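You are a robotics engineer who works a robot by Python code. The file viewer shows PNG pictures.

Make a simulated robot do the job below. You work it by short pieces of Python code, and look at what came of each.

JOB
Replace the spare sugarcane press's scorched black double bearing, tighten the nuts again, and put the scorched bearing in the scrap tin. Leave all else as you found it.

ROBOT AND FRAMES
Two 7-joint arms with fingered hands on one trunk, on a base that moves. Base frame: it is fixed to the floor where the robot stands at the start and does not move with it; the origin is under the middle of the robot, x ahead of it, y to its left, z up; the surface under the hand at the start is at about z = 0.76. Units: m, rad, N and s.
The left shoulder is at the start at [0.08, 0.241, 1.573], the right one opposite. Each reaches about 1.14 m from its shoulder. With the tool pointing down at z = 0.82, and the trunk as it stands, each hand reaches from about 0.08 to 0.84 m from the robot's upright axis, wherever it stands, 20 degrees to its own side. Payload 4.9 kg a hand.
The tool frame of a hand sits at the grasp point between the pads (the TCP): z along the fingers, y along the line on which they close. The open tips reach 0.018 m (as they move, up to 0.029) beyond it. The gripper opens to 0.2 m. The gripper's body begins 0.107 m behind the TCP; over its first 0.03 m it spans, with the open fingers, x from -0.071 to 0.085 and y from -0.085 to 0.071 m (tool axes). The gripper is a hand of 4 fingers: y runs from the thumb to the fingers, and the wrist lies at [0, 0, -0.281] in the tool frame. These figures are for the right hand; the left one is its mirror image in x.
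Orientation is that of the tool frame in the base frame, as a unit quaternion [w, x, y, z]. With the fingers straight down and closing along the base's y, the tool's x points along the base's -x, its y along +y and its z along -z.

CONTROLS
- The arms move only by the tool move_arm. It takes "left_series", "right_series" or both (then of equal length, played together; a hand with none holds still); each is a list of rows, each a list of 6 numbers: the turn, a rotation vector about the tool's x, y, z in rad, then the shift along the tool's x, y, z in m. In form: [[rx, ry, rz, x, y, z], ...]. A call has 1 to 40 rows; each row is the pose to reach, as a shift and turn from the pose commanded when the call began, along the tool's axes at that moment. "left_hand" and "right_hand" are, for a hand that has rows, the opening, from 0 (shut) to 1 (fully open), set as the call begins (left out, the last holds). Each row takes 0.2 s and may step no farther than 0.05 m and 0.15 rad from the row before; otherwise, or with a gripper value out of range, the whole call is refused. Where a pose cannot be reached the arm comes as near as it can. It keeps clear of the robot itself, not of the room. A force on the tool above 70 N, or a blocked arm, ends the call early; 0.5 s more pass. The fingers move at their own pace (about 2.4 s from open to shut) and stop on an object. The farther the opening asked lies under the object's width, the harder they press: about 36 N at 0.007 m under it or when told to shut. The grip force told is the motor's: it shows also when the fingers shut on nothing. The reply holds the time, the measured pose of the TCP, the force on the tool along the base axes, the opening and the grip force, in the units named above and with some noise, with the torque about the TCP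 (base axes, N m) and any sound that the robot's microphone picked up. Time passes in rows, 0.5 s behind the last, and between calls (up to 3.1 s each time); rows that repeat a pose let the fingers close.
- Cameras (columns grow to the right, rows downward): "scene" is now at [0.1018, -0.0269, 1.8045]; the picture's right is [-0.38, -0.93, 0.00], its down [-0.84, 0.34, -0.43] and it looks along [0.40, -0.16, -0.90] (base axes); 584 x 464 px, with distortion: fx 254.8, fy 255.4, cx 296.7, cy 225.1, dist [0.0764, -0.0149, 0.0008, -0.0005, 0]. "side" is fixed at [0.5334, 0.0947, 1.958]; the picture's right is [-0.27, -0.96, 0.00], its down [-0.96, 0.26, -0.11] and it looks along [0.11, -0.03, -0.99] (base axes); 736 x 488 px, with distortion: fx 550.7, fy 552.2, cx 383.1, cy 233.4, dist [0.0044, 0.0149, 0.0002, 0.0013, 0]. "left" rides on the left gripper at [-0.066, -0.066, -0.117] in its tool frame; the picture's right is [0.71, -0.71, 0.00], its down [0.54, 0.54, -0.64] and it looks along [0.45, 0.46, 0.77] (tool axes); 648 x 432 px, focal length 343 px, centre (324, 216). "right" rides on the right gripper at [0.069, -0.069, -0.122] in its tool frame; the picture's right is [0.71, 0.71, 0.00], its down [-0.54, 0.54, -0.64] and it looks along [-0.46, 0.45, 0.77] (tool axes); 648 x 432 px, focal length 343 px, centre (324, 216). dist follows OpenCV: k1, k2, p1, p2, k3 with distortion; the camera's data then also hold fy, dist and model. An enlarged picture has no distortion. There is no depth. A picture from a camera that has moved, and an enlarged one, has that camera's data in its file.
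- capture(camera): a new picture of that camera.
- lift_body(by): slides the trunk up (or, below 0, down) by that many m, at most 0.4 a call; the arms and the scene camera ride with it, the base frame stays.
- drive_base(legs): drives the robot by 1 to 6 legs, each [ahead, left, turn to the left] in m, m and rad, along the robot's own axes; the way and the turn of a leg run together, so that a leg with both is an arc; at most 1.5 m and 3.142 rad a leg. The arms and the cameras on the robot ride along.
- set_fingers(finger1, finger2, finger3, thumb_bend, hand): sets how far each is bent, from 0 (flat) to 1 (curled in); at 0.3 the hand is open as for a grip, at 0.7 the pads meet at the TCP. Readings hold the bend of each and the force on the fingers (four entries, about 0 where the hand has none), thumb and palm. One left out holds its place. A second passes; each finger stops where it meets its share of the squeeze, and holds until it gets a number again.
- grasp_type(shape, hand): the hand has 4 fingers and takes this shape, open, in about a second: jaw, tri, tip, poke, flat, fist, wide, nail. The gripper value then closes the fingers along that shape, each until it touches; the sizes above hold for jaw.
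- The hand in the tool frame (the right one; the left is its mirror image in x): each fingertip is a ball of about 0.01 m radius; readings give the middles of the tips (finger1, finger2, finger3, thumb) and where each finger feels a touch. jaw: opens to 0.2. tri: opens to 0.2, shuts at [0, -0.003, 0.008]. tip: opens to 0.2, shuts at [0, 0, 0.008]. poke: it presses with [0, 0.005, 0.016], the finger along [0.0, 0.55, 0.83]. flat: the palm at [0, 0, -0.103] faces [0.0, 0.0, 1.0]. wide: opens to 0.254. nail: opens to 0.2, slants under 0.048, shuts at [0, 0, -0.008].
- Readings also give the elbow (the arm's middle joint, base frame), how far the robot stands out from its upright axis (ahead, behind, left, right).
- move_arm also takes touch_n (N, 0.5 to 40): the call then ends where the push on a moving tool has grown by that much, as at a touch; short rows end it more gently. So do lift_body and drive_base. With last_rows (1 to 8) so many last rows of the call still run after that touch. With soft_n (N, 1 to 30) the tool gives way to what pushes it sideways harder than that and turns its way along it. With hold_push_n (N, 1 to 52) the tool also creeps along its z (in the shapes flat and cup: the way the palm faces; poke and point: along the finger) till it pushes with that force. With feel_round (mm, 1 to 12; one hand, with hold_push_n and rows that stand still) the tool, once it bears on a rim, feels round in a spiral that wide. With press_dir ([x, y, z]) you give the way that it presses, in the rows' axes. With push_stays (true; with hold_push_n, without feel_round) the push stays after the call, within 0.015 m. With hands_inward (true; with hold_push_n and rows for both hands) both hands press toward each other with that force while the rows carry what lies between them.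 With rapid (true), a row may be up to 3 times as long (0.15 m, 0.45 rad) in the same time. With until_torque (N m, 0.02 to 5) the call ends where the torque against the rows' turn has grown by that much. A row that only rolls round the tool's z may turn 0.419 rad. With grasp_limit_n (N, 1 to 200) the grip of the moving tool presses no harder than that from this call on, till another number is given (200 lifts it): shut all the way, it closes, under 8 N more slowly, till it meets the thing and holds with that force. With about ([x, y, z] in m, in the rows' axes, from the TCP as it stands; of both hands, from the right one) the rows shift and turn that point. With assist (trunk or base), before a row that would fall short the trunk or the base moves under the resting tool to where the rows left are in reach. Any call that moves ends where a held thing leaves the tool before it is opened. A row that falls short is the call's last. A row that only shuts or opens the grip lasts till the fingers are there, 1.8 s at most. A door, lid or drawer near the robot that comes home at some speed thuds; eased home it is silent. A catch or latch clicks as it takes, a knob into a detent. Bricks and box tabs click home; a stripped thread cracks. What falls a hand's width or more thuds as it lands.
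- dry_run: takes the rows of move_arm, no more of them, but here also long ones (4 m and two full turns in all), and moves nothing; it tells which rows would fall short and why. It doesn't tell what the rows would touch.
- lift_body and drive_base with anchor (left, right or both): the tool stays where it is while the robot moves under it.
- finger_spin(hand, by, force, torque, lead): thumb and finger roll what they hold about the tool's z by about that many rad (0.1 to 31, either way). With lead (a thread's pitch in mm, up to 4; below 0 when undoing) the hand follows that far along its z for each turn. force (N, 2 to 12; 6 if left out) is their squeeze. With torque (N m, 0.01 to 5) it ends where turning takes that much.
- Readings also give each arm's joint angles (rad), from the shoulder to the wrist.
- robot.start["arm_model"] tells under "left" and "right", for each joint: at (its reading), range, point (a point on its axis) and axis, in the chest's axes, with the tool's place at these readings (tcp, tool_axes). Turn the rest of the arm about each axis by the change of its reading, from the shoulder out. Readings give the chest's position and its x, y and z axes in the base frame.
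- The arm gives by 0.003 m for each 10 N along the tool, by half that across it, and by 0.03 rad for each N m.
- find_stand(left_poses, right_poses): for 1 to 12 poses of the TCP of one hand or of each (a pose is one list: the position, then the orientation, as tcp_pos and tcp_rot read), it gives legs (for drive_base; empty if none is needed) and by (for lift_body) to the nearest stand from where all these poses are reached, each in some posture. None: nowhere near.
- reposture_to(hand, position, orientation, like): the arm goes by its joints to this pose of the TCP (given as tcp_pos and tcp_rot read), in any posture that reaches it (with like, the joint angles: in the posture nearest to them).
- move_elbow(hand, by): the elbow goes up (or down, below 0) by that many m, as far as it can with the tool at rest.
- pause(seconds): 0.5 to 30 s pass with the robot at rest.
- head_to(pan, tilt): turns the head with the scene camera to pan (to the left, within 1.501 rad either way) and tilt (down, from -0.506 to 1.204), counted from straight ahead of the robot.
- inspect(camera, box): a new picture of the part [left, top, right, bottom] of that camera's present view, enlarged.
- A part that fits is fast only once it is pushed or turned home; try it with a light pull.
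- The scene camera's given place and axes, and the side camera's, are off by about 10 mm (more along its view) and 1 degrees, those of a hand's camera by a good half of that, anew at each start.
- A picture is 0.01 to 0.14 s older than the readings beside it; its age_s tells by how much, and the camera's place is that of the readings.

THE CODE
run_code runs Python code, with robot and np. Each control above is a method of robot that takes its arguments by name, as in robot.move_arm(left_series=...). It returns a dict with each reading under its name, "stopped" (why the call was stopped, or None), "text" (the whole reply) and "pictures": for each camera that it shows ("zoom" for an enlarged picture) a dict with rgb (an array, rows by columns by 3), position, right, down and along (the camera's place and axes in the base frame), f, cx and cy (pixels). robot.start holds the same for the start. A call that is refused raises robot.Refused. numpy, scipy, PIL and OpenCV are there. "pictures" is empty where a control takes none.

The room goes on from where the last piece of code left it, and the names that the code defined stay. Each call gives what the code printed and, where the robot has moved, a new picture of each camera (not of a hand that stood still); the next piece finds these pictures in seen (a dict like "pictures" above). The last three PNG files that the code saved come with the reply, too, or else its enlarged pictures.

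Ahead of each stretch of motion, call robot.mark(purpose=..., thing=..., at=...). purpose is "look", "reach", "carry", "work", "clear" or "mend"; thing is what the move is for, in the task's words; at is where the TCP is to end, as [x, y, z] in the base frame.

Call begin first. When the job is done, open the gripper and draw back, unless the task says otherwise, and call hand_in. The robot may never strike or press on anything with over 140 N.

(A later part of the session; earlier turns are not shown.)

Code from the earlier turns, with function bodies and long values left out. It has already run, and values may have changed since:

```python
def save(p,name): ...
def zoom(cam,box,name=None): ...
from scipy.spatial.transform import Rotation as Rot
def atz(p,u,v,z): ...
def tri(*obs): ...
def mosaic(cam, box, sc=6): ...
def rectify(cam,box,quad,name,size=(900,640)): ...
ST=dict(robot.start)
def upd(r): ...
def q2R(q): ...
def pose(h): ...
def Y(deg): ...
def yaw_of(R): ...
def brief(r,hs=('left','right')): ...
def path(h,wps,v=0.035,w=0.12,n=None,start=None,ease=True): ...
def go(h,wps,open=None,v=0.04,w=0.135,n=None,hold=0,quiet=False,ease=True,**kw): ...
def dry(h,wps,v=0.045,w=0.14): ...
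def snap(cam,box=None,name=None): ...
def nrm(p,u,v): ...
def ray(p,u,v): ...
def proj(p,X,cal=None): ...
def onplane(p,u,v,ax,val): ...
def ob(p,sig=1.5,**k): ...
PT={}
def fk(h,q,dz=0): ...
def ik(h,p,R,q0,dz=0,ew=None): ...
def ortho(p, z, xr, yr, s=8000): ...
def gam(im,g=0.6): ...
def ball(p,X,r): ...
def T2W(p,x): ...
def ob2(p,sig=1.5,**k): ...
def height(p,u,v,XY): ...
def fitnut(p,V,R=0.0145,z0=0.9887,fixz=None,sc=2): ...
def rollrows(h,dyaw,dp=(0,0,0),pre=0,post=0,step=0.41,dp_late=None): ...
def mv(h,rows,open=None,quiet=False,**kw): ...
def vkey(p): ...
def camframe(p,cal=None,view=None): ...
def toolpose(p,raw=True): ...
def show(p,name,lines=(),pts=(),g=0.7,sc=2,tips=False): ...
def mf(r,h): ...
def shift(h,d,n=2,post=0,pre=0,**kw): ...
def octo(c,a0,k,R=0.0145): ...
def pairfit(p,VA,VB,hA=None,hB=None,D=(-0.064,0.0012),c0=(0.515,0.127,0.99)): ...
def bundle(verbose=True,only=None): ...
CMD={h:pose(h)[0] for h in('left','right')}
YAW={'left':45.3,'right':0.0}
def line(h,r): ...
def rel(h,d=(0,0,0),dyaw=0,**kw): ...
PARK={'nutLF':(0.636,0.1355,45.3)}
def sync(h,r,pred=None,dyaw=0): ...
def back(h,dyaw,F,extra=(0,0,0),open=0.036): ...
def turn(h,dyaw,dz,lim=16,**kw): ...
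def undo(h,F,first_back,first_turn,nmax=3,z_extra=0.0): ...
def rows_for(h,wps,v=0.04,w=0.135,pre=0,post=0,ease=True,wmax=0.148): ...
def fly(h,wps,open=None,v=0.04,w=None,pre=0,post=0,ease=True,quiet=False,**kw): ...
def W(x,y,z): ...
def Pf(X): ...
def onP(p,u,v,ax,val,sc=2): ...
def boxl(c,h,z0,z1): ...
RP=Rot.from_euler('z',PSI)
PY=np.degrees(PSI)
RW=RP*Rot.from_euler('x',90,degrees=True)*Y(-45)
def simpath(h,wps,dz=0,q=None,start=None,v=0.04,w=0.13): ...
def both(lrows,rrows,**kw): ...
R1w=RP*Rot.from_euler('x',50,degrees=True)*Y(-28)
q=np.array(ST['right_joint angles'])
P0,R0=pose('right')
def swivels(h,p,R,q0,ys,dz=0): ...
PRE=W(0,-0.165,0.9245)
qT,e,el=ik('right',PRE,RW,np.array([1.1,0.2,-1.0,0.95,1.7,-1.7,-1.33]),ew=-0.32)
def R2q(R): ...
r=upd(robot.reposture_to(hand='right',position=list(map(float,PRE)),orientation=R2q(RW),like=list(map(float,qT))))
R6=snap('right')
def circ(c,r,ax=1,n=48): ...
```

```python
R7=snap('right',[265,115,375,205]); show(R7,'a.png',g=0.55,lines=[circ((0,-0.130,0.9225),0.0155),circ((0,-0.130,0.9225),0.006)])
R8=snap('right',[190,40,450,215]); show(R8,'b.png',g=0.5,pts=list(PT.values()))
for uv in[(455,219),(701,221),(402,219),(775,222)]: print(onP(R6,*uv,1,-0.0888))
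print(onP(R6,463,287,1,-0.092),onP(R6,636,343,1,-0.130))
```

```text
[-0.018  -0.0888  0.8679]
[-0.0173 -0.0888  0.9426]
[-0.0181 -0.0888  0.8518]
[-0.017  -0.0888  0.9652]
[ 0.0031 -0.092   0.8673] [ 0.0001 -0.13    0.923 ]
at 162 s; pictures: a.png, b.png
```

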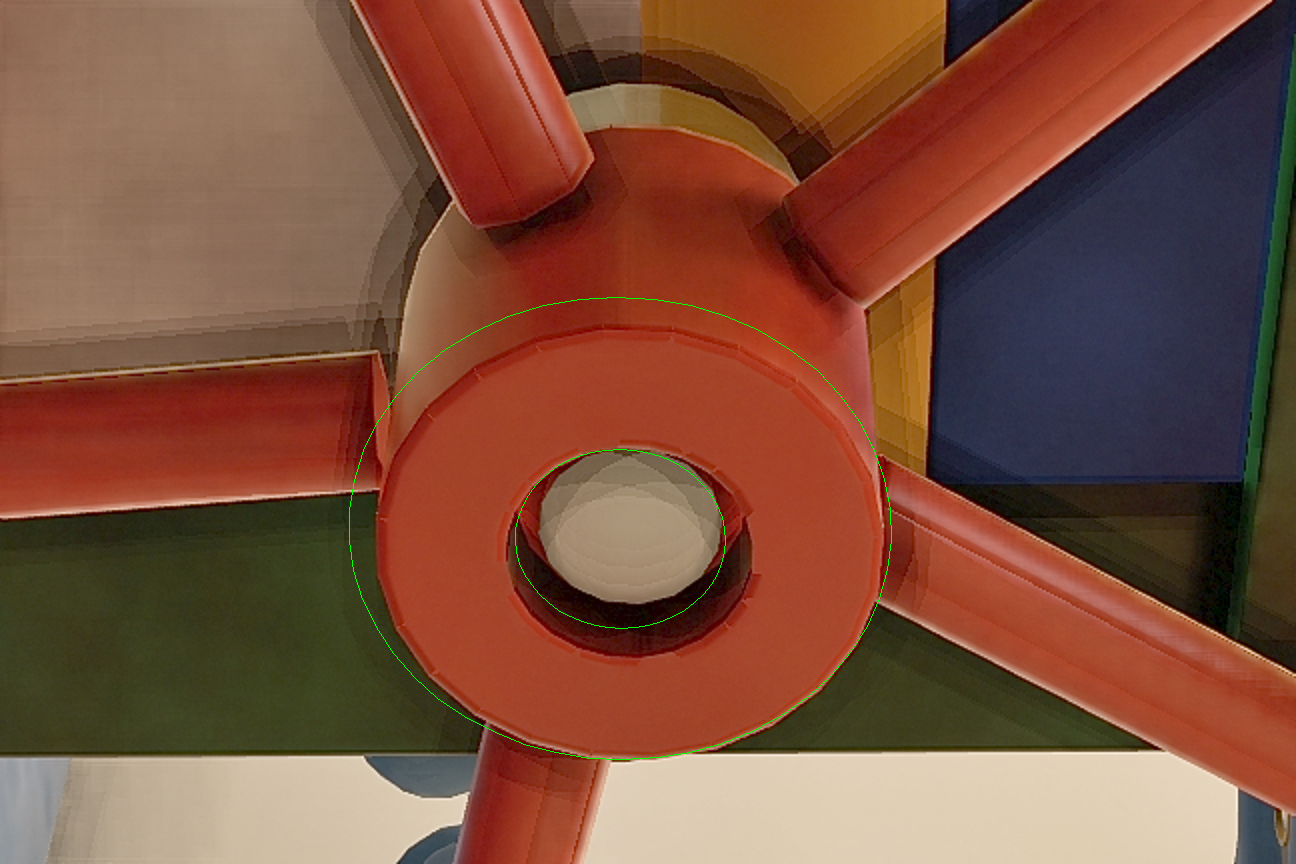

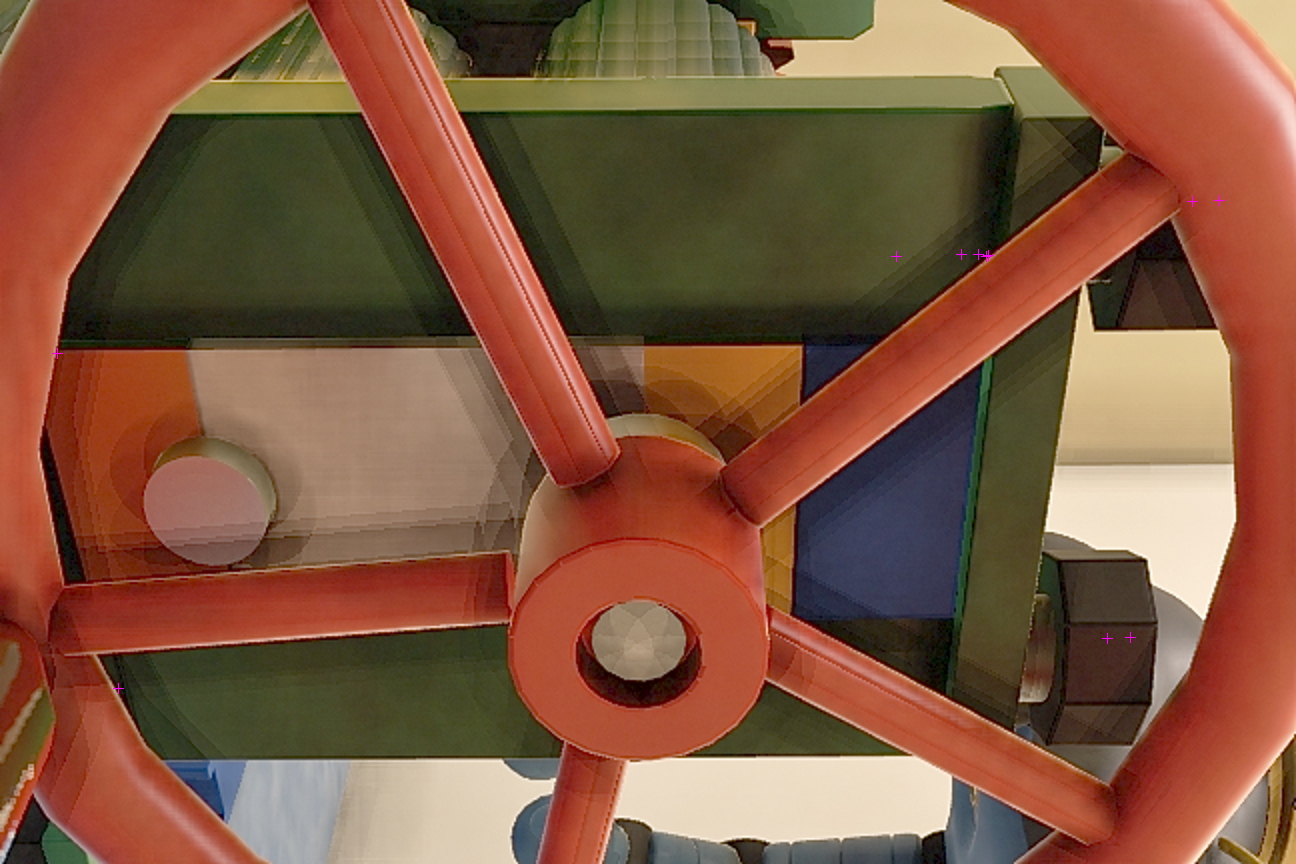

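```python
def avgpos(h):
    p=dict(robot.capture(camera=h)['pictures'][h]);p['cam']=h;return (pose(h)[0]+toolpose(p)[0])/2
def slide(h,d,n=None,v=0.012,pre=0,post=0,R=None,**kw):
    d=np.array(d,float);n=n or max(1,int(np.ceil(np.linalg.norm(d)/v)));R=R or pose(h)[1];dl=R.inv().apply(d)
    wt=np.ones(n)
    if n>3: wt[0]=wt[-1]=.55
    rows=[[0.]*6]*pre+[[0,0,0,*map(float,dl*t)] for t in np.cumsum(wt)/wt.sum()]
    r=mv(h,rows+[rows[-1]]*post,quiet=True,**kw);P=avgpos(h)
    print('t',r['t'],h,P,'press',Pf(P),'F',mf(r,h).round(1),'T',r[h+'_ft_torque'],'w',r[h+'_width'],'ff',r[h+'_finger forces'],'el',r[h+'_elbow'],r['stopped'])
    known=('t:','left_','right_','trunk','robot x','stands','chest','head','left joints','right joints','stopped','stops so far')
    ex=[l for l in r['text'].split('\n') if l.strip() and not l.startswith(known)]
    if ex: print('   ',ex)
    return r
print(avgpos('right'))
r=slide('right',W(0,-0.115,0.9227)-avgpos('right'),R=RW,v=0.012)
assert r['stopped'] is None
R9=snap('right'); show(R9,'a.png',tips=True,sc=1)
r=slide('right',(0,0,0),post=3,open=0.0,grasp_limit_n=25);print(ST['right_fingertips'])
R10=snap('right'); R11=snap('right',[265,160,375,250]); show(R11,'b.png',g=0.55,sc=1)
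S6=snap('side',[440,230,560,350]); show(S6,'c.png',sc=1)
```

```text
[ 0.4818 -0.1178  0.9254]
t 163.9 right [ 0.484  -0.0664  0.9231] press [ 0.0014 -0.1142  0.9231] F [ 0.1  0.4 -0.1] T [0.0, 0.0, 0.0] w 0.2001 ff [0.1, 0.0, 0.1, 0.0, 0.1, 0.0] el [0.14, -0.2878, 1.1611] None
t 166.2 right [ 0.4841 -0.0652  0.9219] press [ 0.0016 -0.1129  0.9219] F [-0.1  0.4 -0. ] T [-0.09, 0.0, 0.1] w 0.1664 ff [24.1, 23.1, 23.3, 0.0, 25.9, 0.0] el [0.14, -0.2878, 1.1611] None
[[0.0933, 0.0006, 0.0092], [-0.0003, 0.0898, 0.0086], [-0.0896, -0.0002, 0.0094], [0.0001, -0.0953, 0.0094]]
at 166 s; pictures: scene, right, side, a.png, b.png, c.png
```

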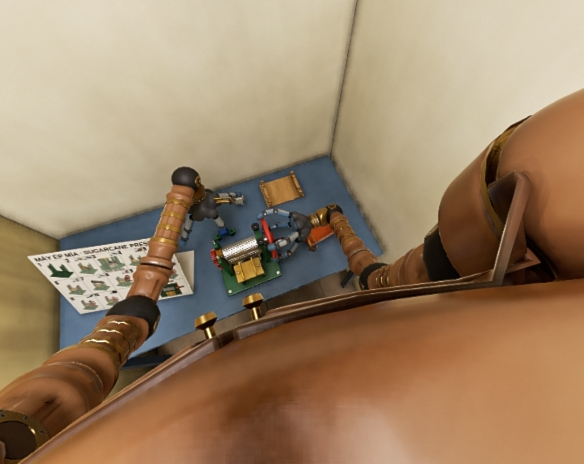

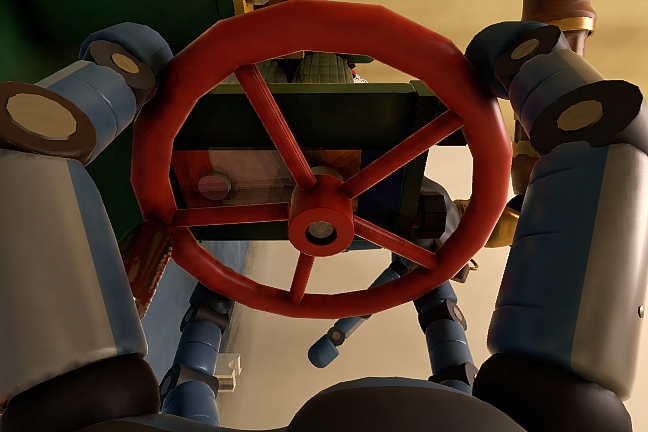

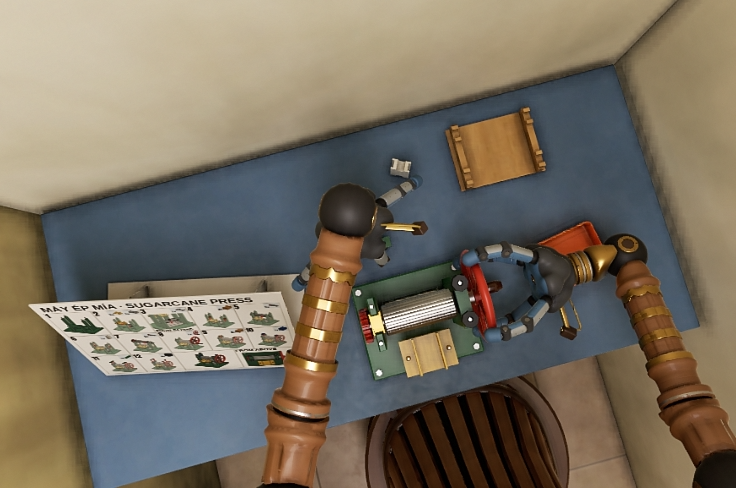

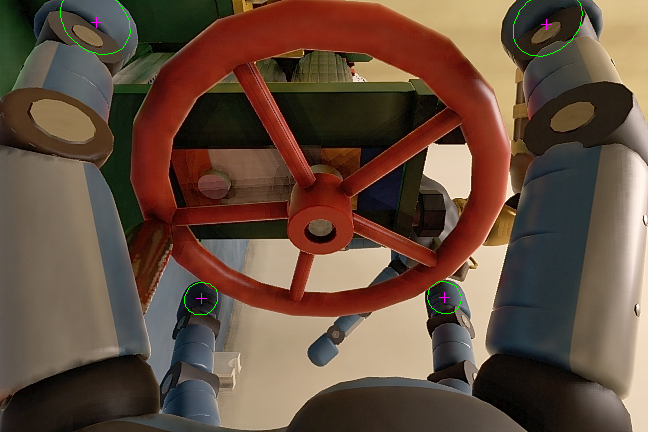

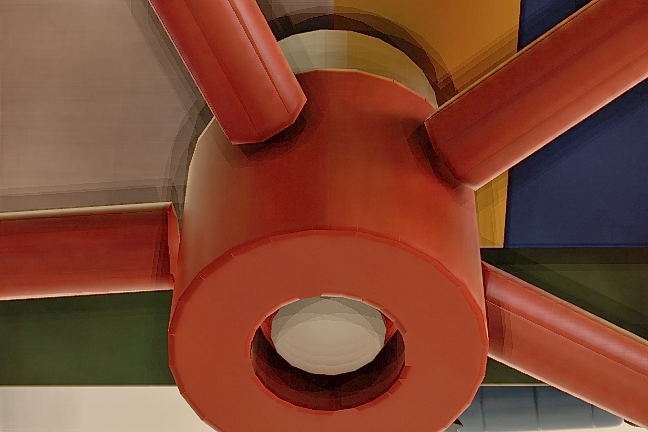

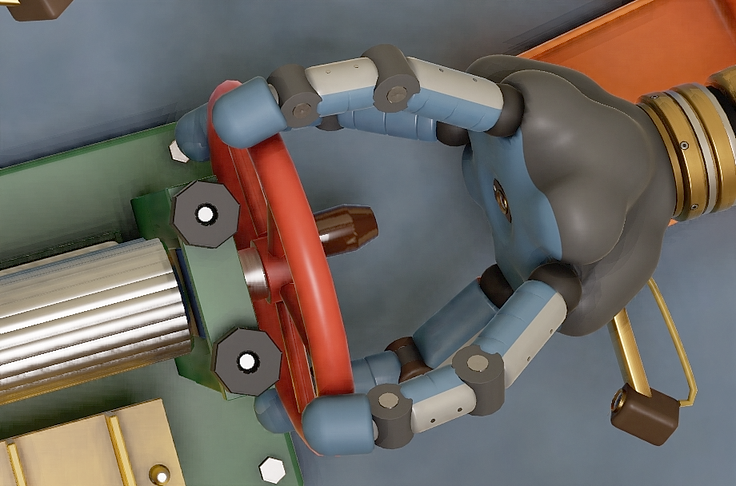

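```python
WHEEL_GRIP=(avgpos('right'),R10,R11,np.array(ST['right_fingertips']))
robot.mark(purpose='work',thing='handwheel',at=list(W(0,-0.150,0.9225)))
r=slide('right',RP.apply([0,-0.012,0]),R=RW,v=0.002,touch_n=30)
R12=snap('right',[265,130,375,260]); show(R12,'a.png',g=0.55,sc=1);print(ST['right_fingertips'])
```

```text
t 168.7 right [ 0.4828 -0.0785  0.9226] press [ 0.0004 -0.1262  0.9226] F [ 1.3 -1.4 -0.4] T [0.02, 0.0, 0.03] w 0.1661 ff [23.7, 23.0, 23.4, 0.0, 25.9, 0.0] el [0.1399, -0.2949, 1.1602] None
    ['heard: pop']
[[0.0935, -0.0002, 0.009], [-0.0003, 0.0898, 0.0086], [-0.0896, -0.0002, 0.0094], [0.0, -0.0935, 0.0087]]
at 169 s; pictures: scene, right, side, a.png
```

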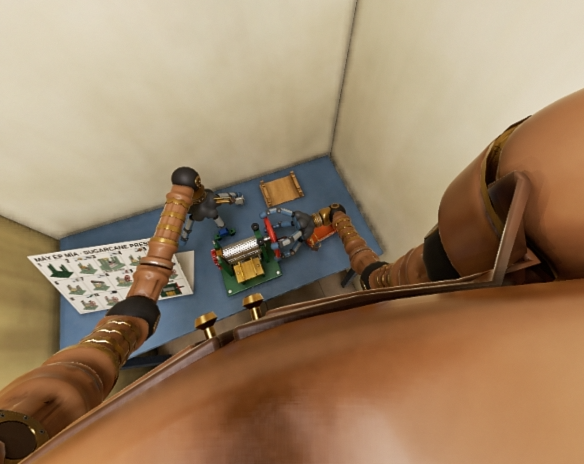

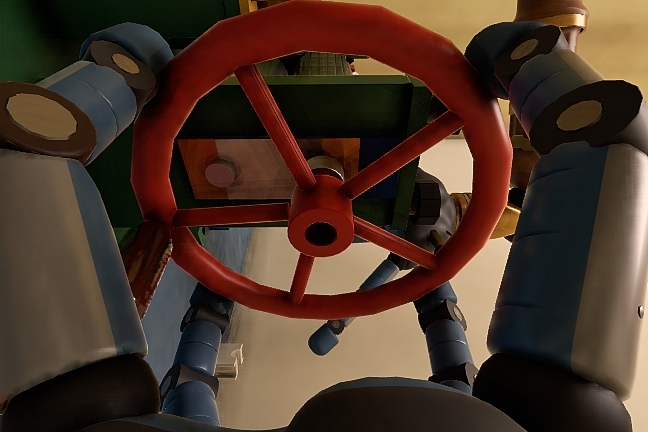

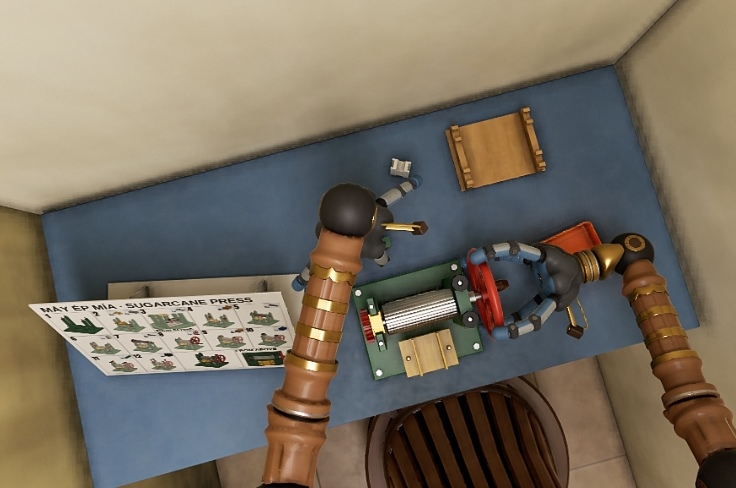

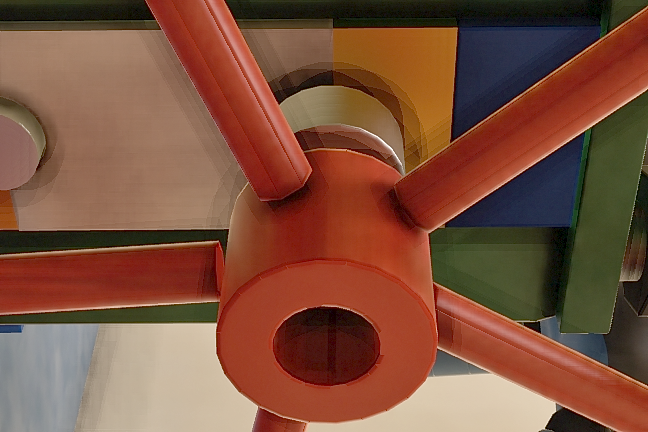

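```python
r=slide('right',RP.apply([0,-0.026,0]),R=RW,v=0.005,touch_n=15);assert r['stopped'] is None
R13=snap('right',[230,90,420,280]); show(R13,'a.png',g=0.55,pts=[W(0,-0.124,0.923)]);print(ST['right_fingertips'])
WHEEL_OFF=(avgpos('right'),R13)
S7=snap('side',[440,250,520,330]); show(S7,'b.png',sc=1)
TIN=np.array([0.5002,-0.289,0.797])
RT=RP*Y(-45)
q=np.array(ST['right_joint angles'])
qT,e,el=ik('right',TIN+[0,0,0.05],RT,np.array([0.3,0.1,-0.3,1.5,0,-1.5,-0.8]),ew=-0.28);print(q,qT,e,el)
for t in np.linspace(0,1,11):
    p,R,pts=fk('right',q+(qT-q)*t);rim=np.array([p+R@np.array([.105*np.cos(a),.105*np.sin(a),0.01]) for a in np.linspace(0,6.28,24)])
    print('%.1f'%t,p.round(3),'el',pts[3].round(2),'wr',pts[5].round(3),'ymax %.3f zmin %.3f'%(rim[:,1].max(),rim[:,2].min()))
```

```text
t 170.4 right [ 0.4819 -0.1033  0.9216] press [-0.0002 -0.1511  0.9216] F [ 0.  -0.7 -0.8] T [-0.03, -0.01, 0.05] w 0.1659 ff [23.3, 22.2, 23.8, 0.0, 27.0, 0.1] el [0.1432, -0.3097, 1.1625] None
[[0.0935, -0.0002, 0.009], [-0.0003, 0.0898, 0.0086], [-0.0896, -0.0002, 0.0094], [-0.0001, -0.0949, 0.0084]]
[ 1.234  0.155 -1.122  0.981  1.641 -1.731 -1.314] [-0.799  -0.1089  0.8262  1.6773  0.08   -1.6045 -0.7951] 3.9776711572116015e-05 [ 0.0864 -0.2768  1.155 ]
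0.0 [ 0.478 -0.102  0.925] el [ 0.14 -0.31  1.16] wr [ 0.474 -0.383  0.925] ymax -0.091 zmin 0.821
0.1 [ 0.483 -0.076  0.917] el [ 0.15 -0.29  1.16] wr [ 0.501 -0.354  0.95 ] ymax -0.052 zmin 0.813
0.2 [ 0.484 -0.056  0.906] el [ 0.15 -0.28  1.16] wr [ 0.517 -0.327  0.972] ymax -0.019 zmin 0.802
0.3 [ 0.482 -0.046  0.891] el [ 0.15 -0.26  1.16] wr [ 0.525 -0.304  0.992] ymax 0.004 zmin 0.789
0.4 [ 0.478 -0.046  0.873] el [ 0.14 -0.25  1.16] wr [ 0.527 -0.286  1.01 ] ymax 0.017 zmin 0.777
0.5 [ 0.473 -0.058  0.854] el [ 0.13 -0.25  1.16] wr [ 0.524 -0.274  1.027] ymax 0.017 zmin 0.765
0.6 [ 0.468 -0.083  0.837] el [ 0.12 -0.24  1.16] wr [ 0.518 -0.268  1.043] ymax 0.002 zmin 0.759
0.7 [ 0.467 -0.121  0.825] el [ 0.11 -0.25  1.15] wr [ 0.511 -0.267  1.06 ] ymax -0.026 zmin 0.759
0.8 [ 0.471 -0.169  0.82 ] el [ 0.1  -0.25  1.15] wr [ 0.505 -0.272  1.079] ymax -0.068 zmin 0.770
0.9 [ 0.482 -0.227  0.826] el [ 0.09 -0.26  1.15] wr [ 0.501 -0.28   1.101] ymax -0.122 zmin 0.795
1.0 [ 0.5   -0.289  0.847] el [ 0.09 -0.28  1.16] wr [ 0.5   -0.289  1.128] ymax -0.184 zmin 0.837
at 170 s; pictures: scene, right, side, a.png, b.png
```

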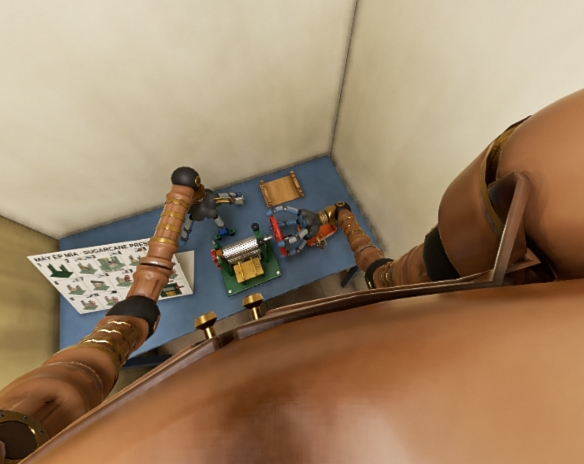

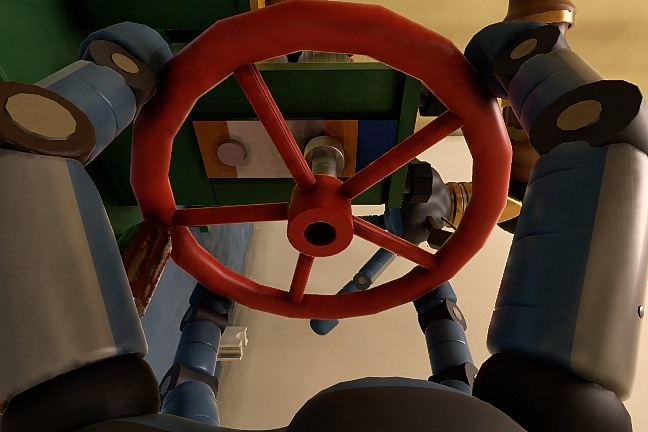

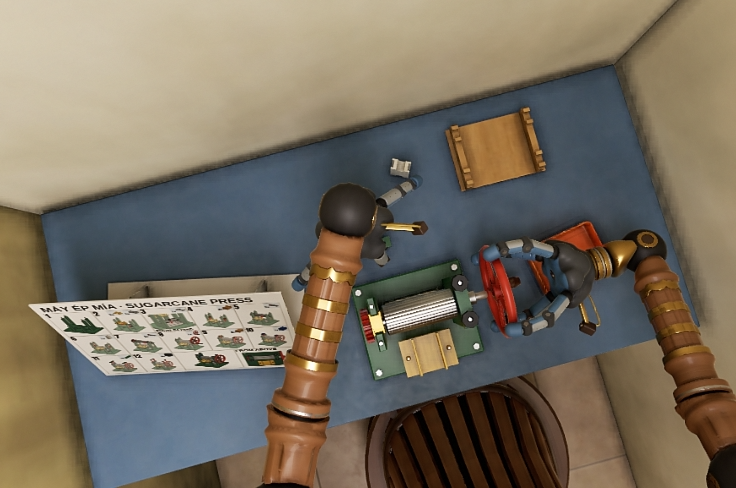

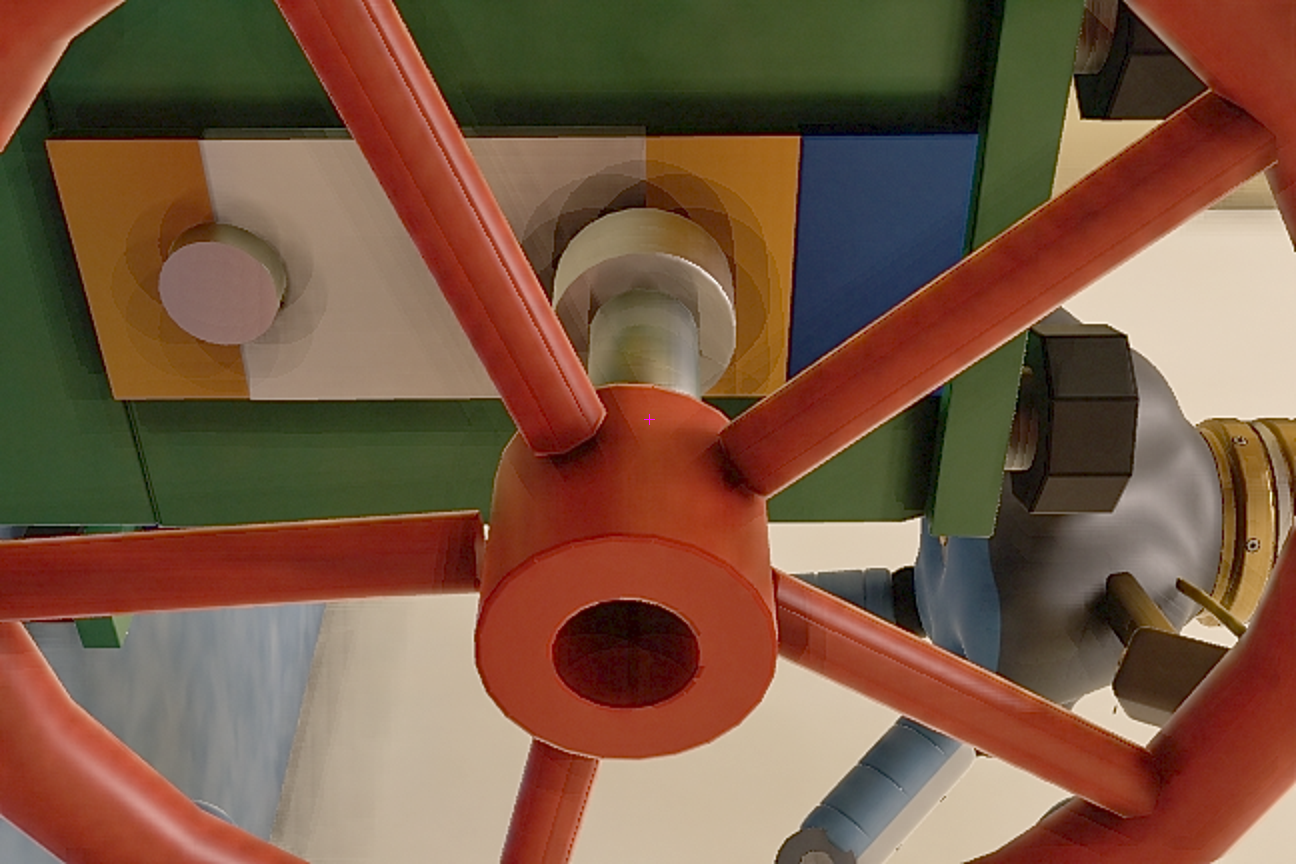

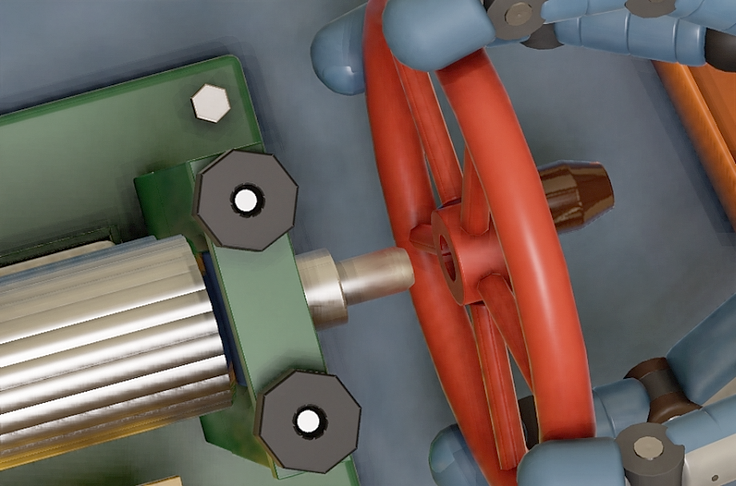

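```python
def Rth(th): return RP*Rot.from_euler('x',90-th,degrees=True)*Y(-45)
def gop(h,wps,R0,v=0.035,w=0.125,post=0,**kw):
    rows=path(h,wps,v,w,start=(avgpos(h),R0));r=mv(h,rows+[rows[-1]]*post,quiet=True,**kw);P=avgpos(h)
    print('t',r['t'],h,P,'z',pose(h)[1].apply([0,0,1]).round(3),'F',mf(r,h).round(1),'w',r[h+'_width'],'el',r[h+'_elbow'],r[h+'_joint angles'],r['stopped']);return r
robot.mark(purpose='carry',thing='handwheel',at=list(TIN+[0,0,0.01]))
r=gop('right',[((0.485,-0.125,0.925),Rth(20)),((0.49,-0.175,0.915),Rth(48))],RW)
assert r['stopped'] is None and r['right_elbow'][1]>-0.40
r=gop('right',[((0.497,-0.25,0.885),Rth(76)),(TIN+[0.0032,0,0.035],Rth(90))],Rth(48))
R14=snap('right'); show(R14,'a.png',lines=[[[0.5412,-0.2125,0.796],[0.5607,-0.3504,0.796],[0.4604,-0.3661,0.796],[0.4385,-0.2275,0.796],[0.5412,-0.2125,0.796]]])
```

```text
t 172.4 right [ 0.4923 -0.1749  0.9165] z [ 0.004  0.671 -0.742] F [-0.7 -0.2 -3.1] w 0.1652 el [0.1076, -0.194, 1.1549] [1.422, -0.141, -1.0, 1.677, 0.578, -1.869, -1.089] None
t 174.9 right [ 0.5007 -0.288   0.8313] z [ 0.001  0.002 -1.   ] F [ 0.2  0.  -2.7] w 0.1652 el [0.097, -0.1857, 1.1562] [1.236, -0.159, -0.972, 1.658, -0.129, -1.564, -1.038] None
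at 175 s; pictures: scene, right, side, a.png
```

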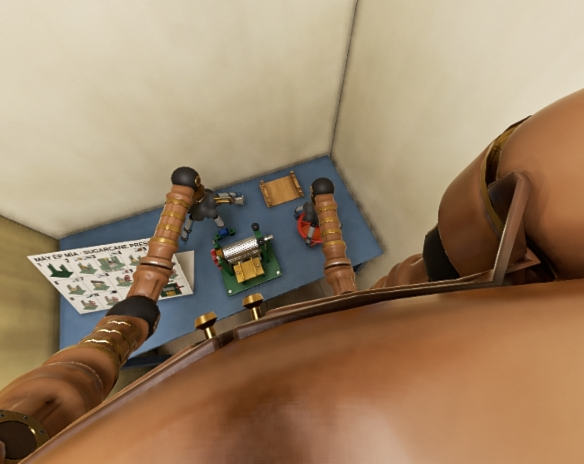

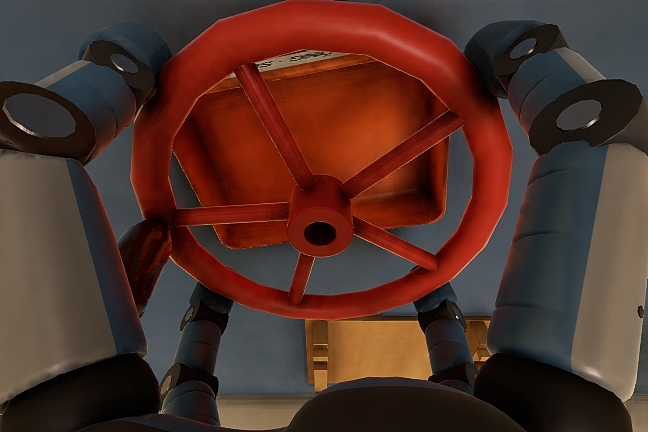

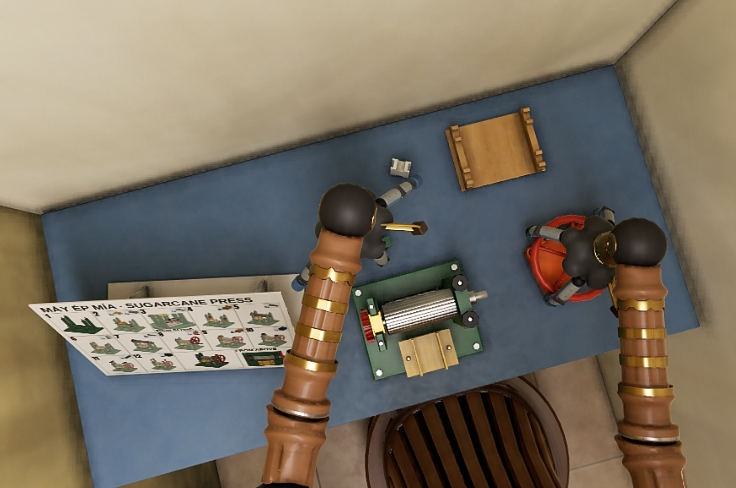

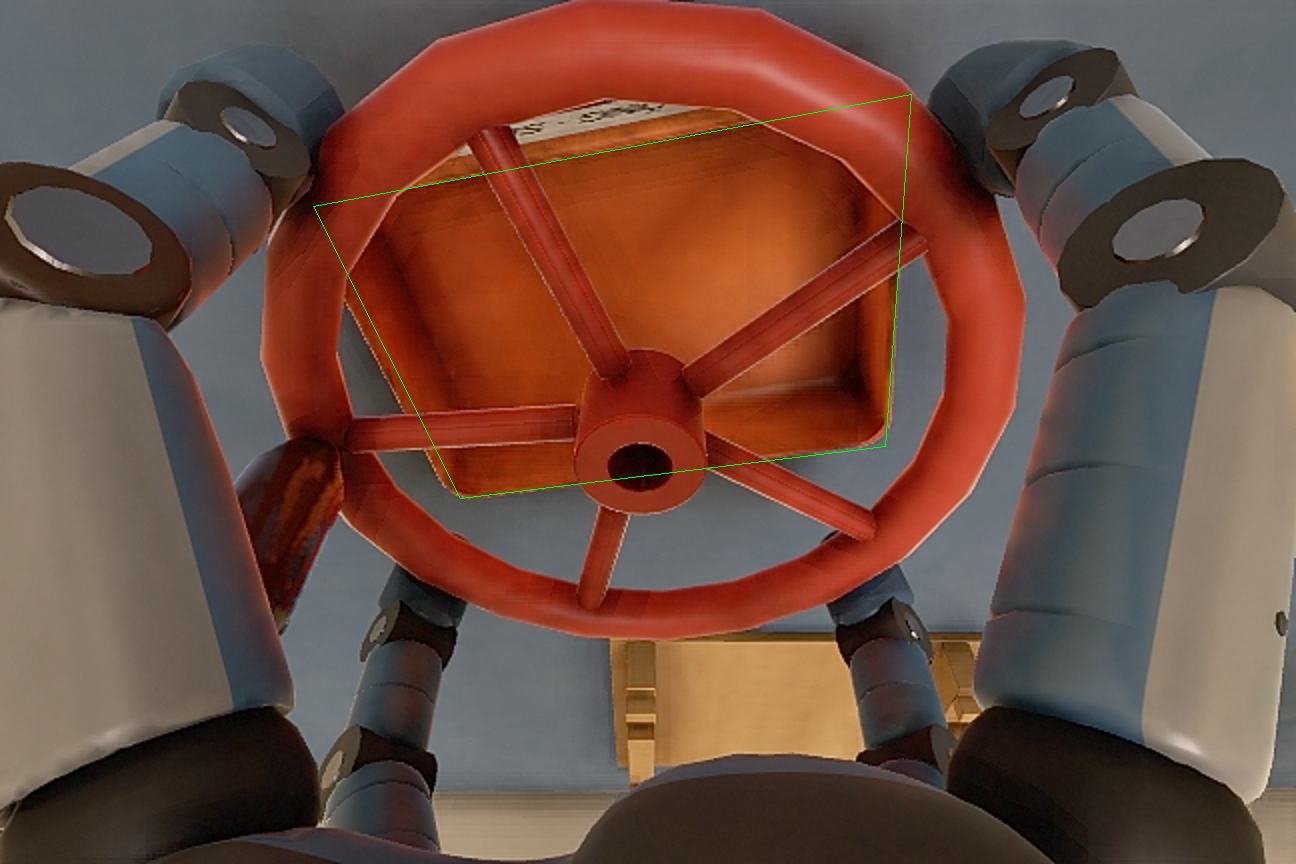

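```python
CMD['right']=avgpos('right');YAW['right']=yaw_of(pose('right')[1]);print(YAW)
r=fly('right',[(0.501,-0.2875,0.822,-77)],v=0.02)
r=fly('right',[(0.501,-0.2875,0.798,-77)],v=0.004,ease=False,touch_n=2.5)
R15=snap('right'); show(R15,'a.png',sc=1)
```

```text
{'left': np.float64(-64.31293844571928), 'right': np.float64(-45.9007671523674)}
t 176.3 right [ 0.5014 -0.2899  0.8208] yaw -76.9 F [-0.5  0.2 -3. ] T [-0.01, -0.02, -0.04] w 0.1652 ff [22.8, 21.8, 22.9, 0.1, 25.6, 0.1] | cmd [ 0.5013 -0.2877  0.8221] 
    ['stops so far: 1']
t 178.3 right [ 0.5014 -0.29    0.8035] yaw -76.6 F [ 0.1  0.1 -2.7] T [0.05, -0.04, 0.0] w 0.1651 ff [22.2, 21.8, 24.0, 0.1, 25.6, 0.0] | cmd [ 0.5019 -0.2897  0.8041] STOP stopped in row 7 (right hand): the force on the tool changed by as much as was asked; the commanded pose now l
    ['stops so far: 1']
at 178 s; pictures: scene, right, side, a.png
```

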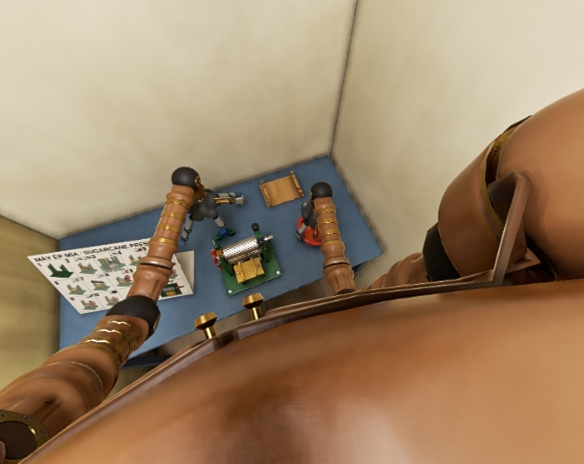

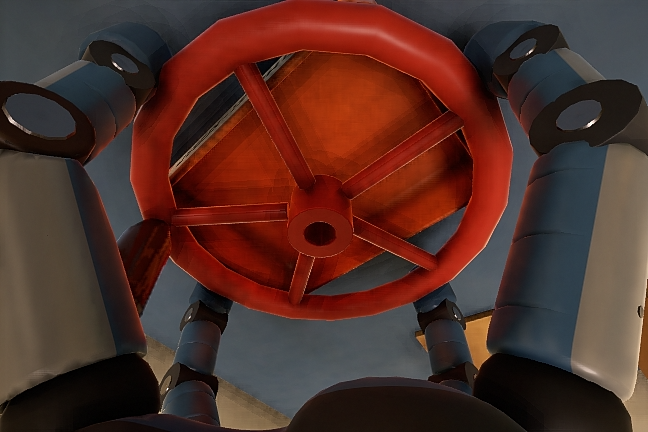

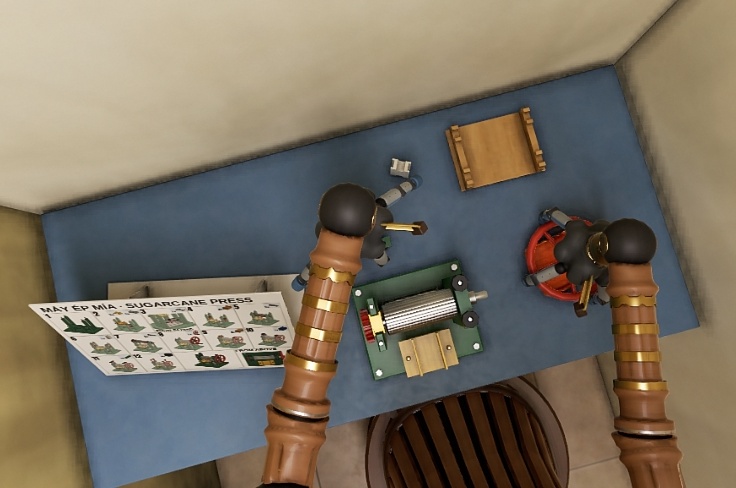

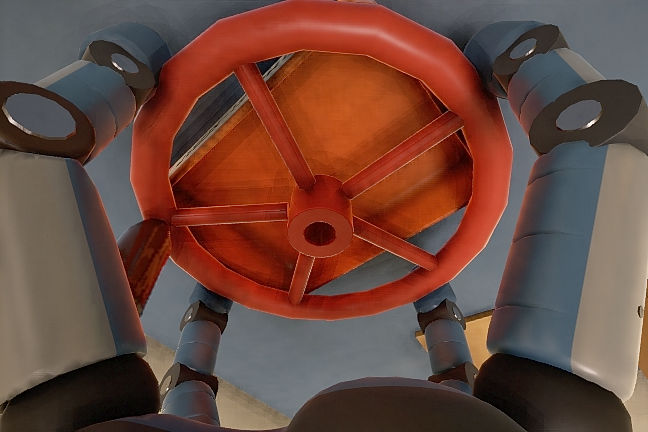

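```python
def line(h,r):
    P,R=pose(h)
    print('t',r['t'],h,P,'yaw %.1f'%YAW[h],'F',mf(r,h).round(1),'T',r[h+'_ft_torque'],'w',r[h+'_width'],'ff',r[h+'_finger forces'],'| cmd',CMD[h],'el y %.2f'%r[h+'_elbow'][1],'' if not r['stopped'] else 'STOP '+r['stopped'][:90])
    known=('t:','left_','right_','trunk','robot x','stands','chest','head','left joints','right joints','stopped','stops so far')
    ex=[l for l in r['text'].split('\n') if l.strip() and not l.startswith(known)]
    if ex: print('   ',ex)
r=rel('right',(0,0,-0.001),quiet=True)
PARK['wheel']=(0.5017,-0.290,0.803,YAW['right'])
robot.mark(purpose='clear',thing='handwheel',at=[0.50,-0.29,0.92])
r=rel('right',(0,0,0),open=0.2,post=2,quiet=True)
R16=snap('right'); show(R16,'a.png',sc=1)
lrows,XL=rows_for('left',[(0.70,0.17,0.985,PY)])
rrows,XR=rows_for('right',[(0.5017,-0.29,0.88),(0.495,-0.26,0.96,-100)],v=0.025)
r=both(lrows,rrows);sync('left',r,XL[:3],XL[3]-YAW['left']);sync('right',r,XR[:3],XR[3]-YAW['right']);line('left',r);line('right',r)
assert r['stopped'] is None
R17=snap('right')
robot.mark(purpose='reach',thing='near right nut',at=[0.4516,-0.0297,0.997])
r=fly('right',[(0.48,-0.20,1.03,-130),(0.455,-0.08,1.045,-180),(0.4516,-0.0297,1.025,-203.2)],open=0.04,v=0.03,post=1)
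R18=snap('right',[170,110,410,270]); show(R18,'b.png',pts=list(PT.values()),tips=True);print(ST['right_joint angles'])
```

```text
t 183.9 left [0.7012 0.1716 0.9838] yaw -0.7 F [ 0.3 -0.5 -0.2] T [0.01, 0.01, -0.01] w 0.0397 ff [0.0, 0.1, 0.0, 0.0, 0.0, 0.0] | cmd [0.7016 0.171  0.9838] el y 0.30 
t 183.9 right [ 0.4958 -0.2605  0.9597] yaw -100.0 F [ 0.6 -1.1  0.7] T [0.02, -0.01, 0.0] w 0.199 ff [0.0, 0.0, 0.1, 0.0, 0.0, 0.1] | cmd [ 0.4967 -0.2598  0.9599] el y -0.14 
t 188.2 right [ 0.4502 -0.0299  1.0258] yaw -203.2 F [-0.9 -0.6 -0.2] T [0.0, -0.01, 0.02] w 0.0398 ff [0.1, 0.0, 0.0, 0.0, 0.0, 0.1] | cmd [ 0.4509 -0.0298  1.0255] el y 0.11 
[1.403, -0.942, -1.203, 2.058, -0.857, -1.59, 1.546]
at 188 s; pictures: scene, right, left, side, a.png, b.png
```

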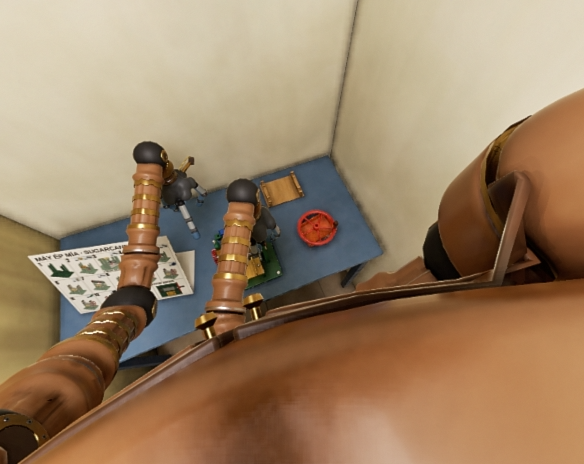

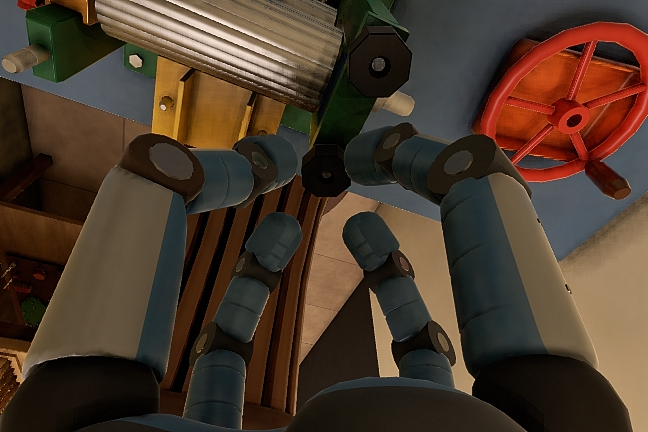

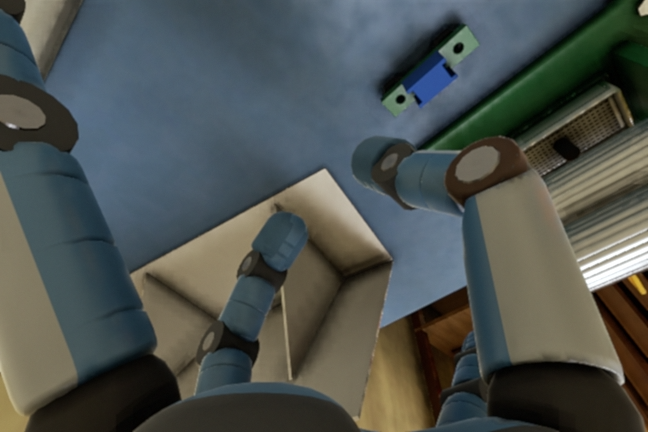

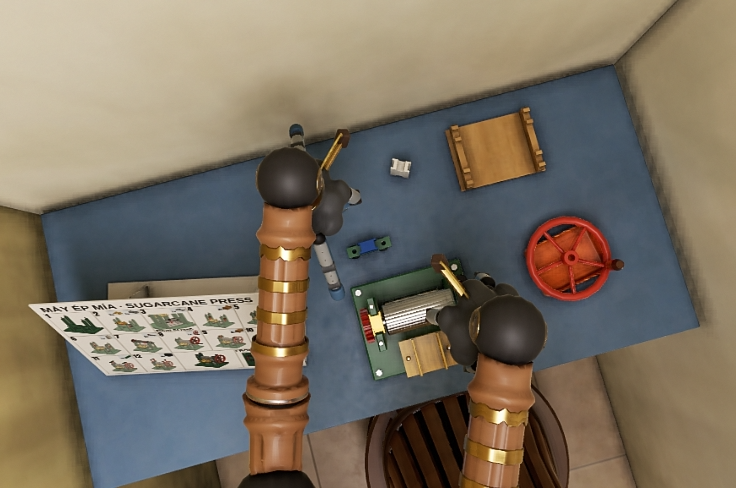

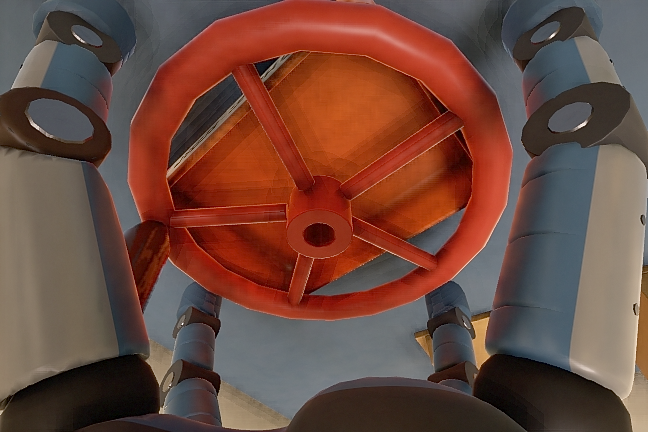

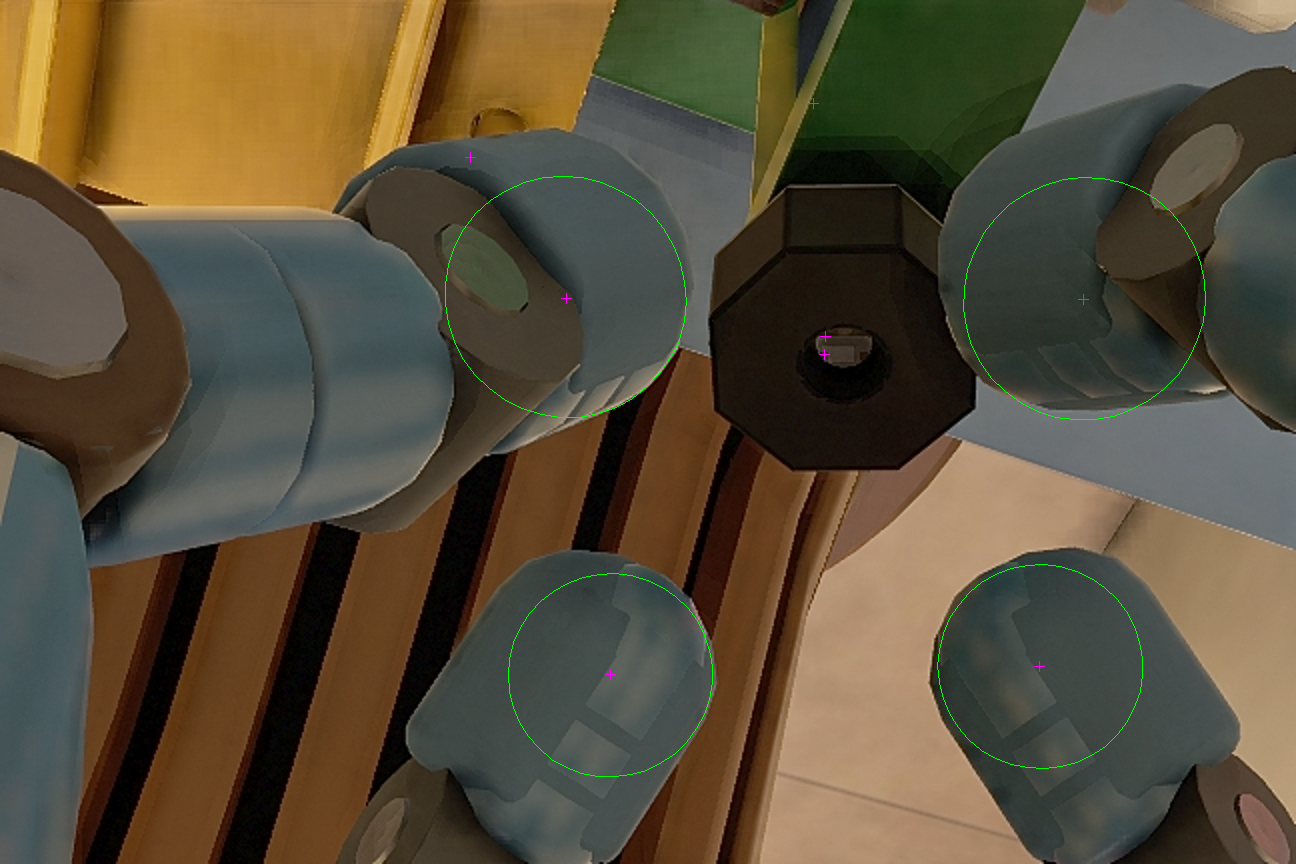

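```python
R19=snap('right',[0,0,210,140]); show(R19,'a.png',pts=list(PT.values()))
R20=snap('right',[300,10,440,130]); show(R20,'b.png',pts=list(PT.values()),g=0.5)
show(R17,'c.png',pts=list(PT.values()))
print(ST['right_elbow']);print(robot.dry_run(right_series=rollrows('right',250,(0,0,-0.028)))['text'])
```

```text
[0.0585, 0.1137, 1.3289]
every row is in reach
right fingertips at the last pose, as now bent (base frame): [[0.43, -0.052, 0.989], [0.429, -0.009, 0.989], [0.471, -0.008, 0.989], [0.472, -0.051, 0.989]]
at 188 s; pictures: scene, side, a.png, b.png, c.png
```

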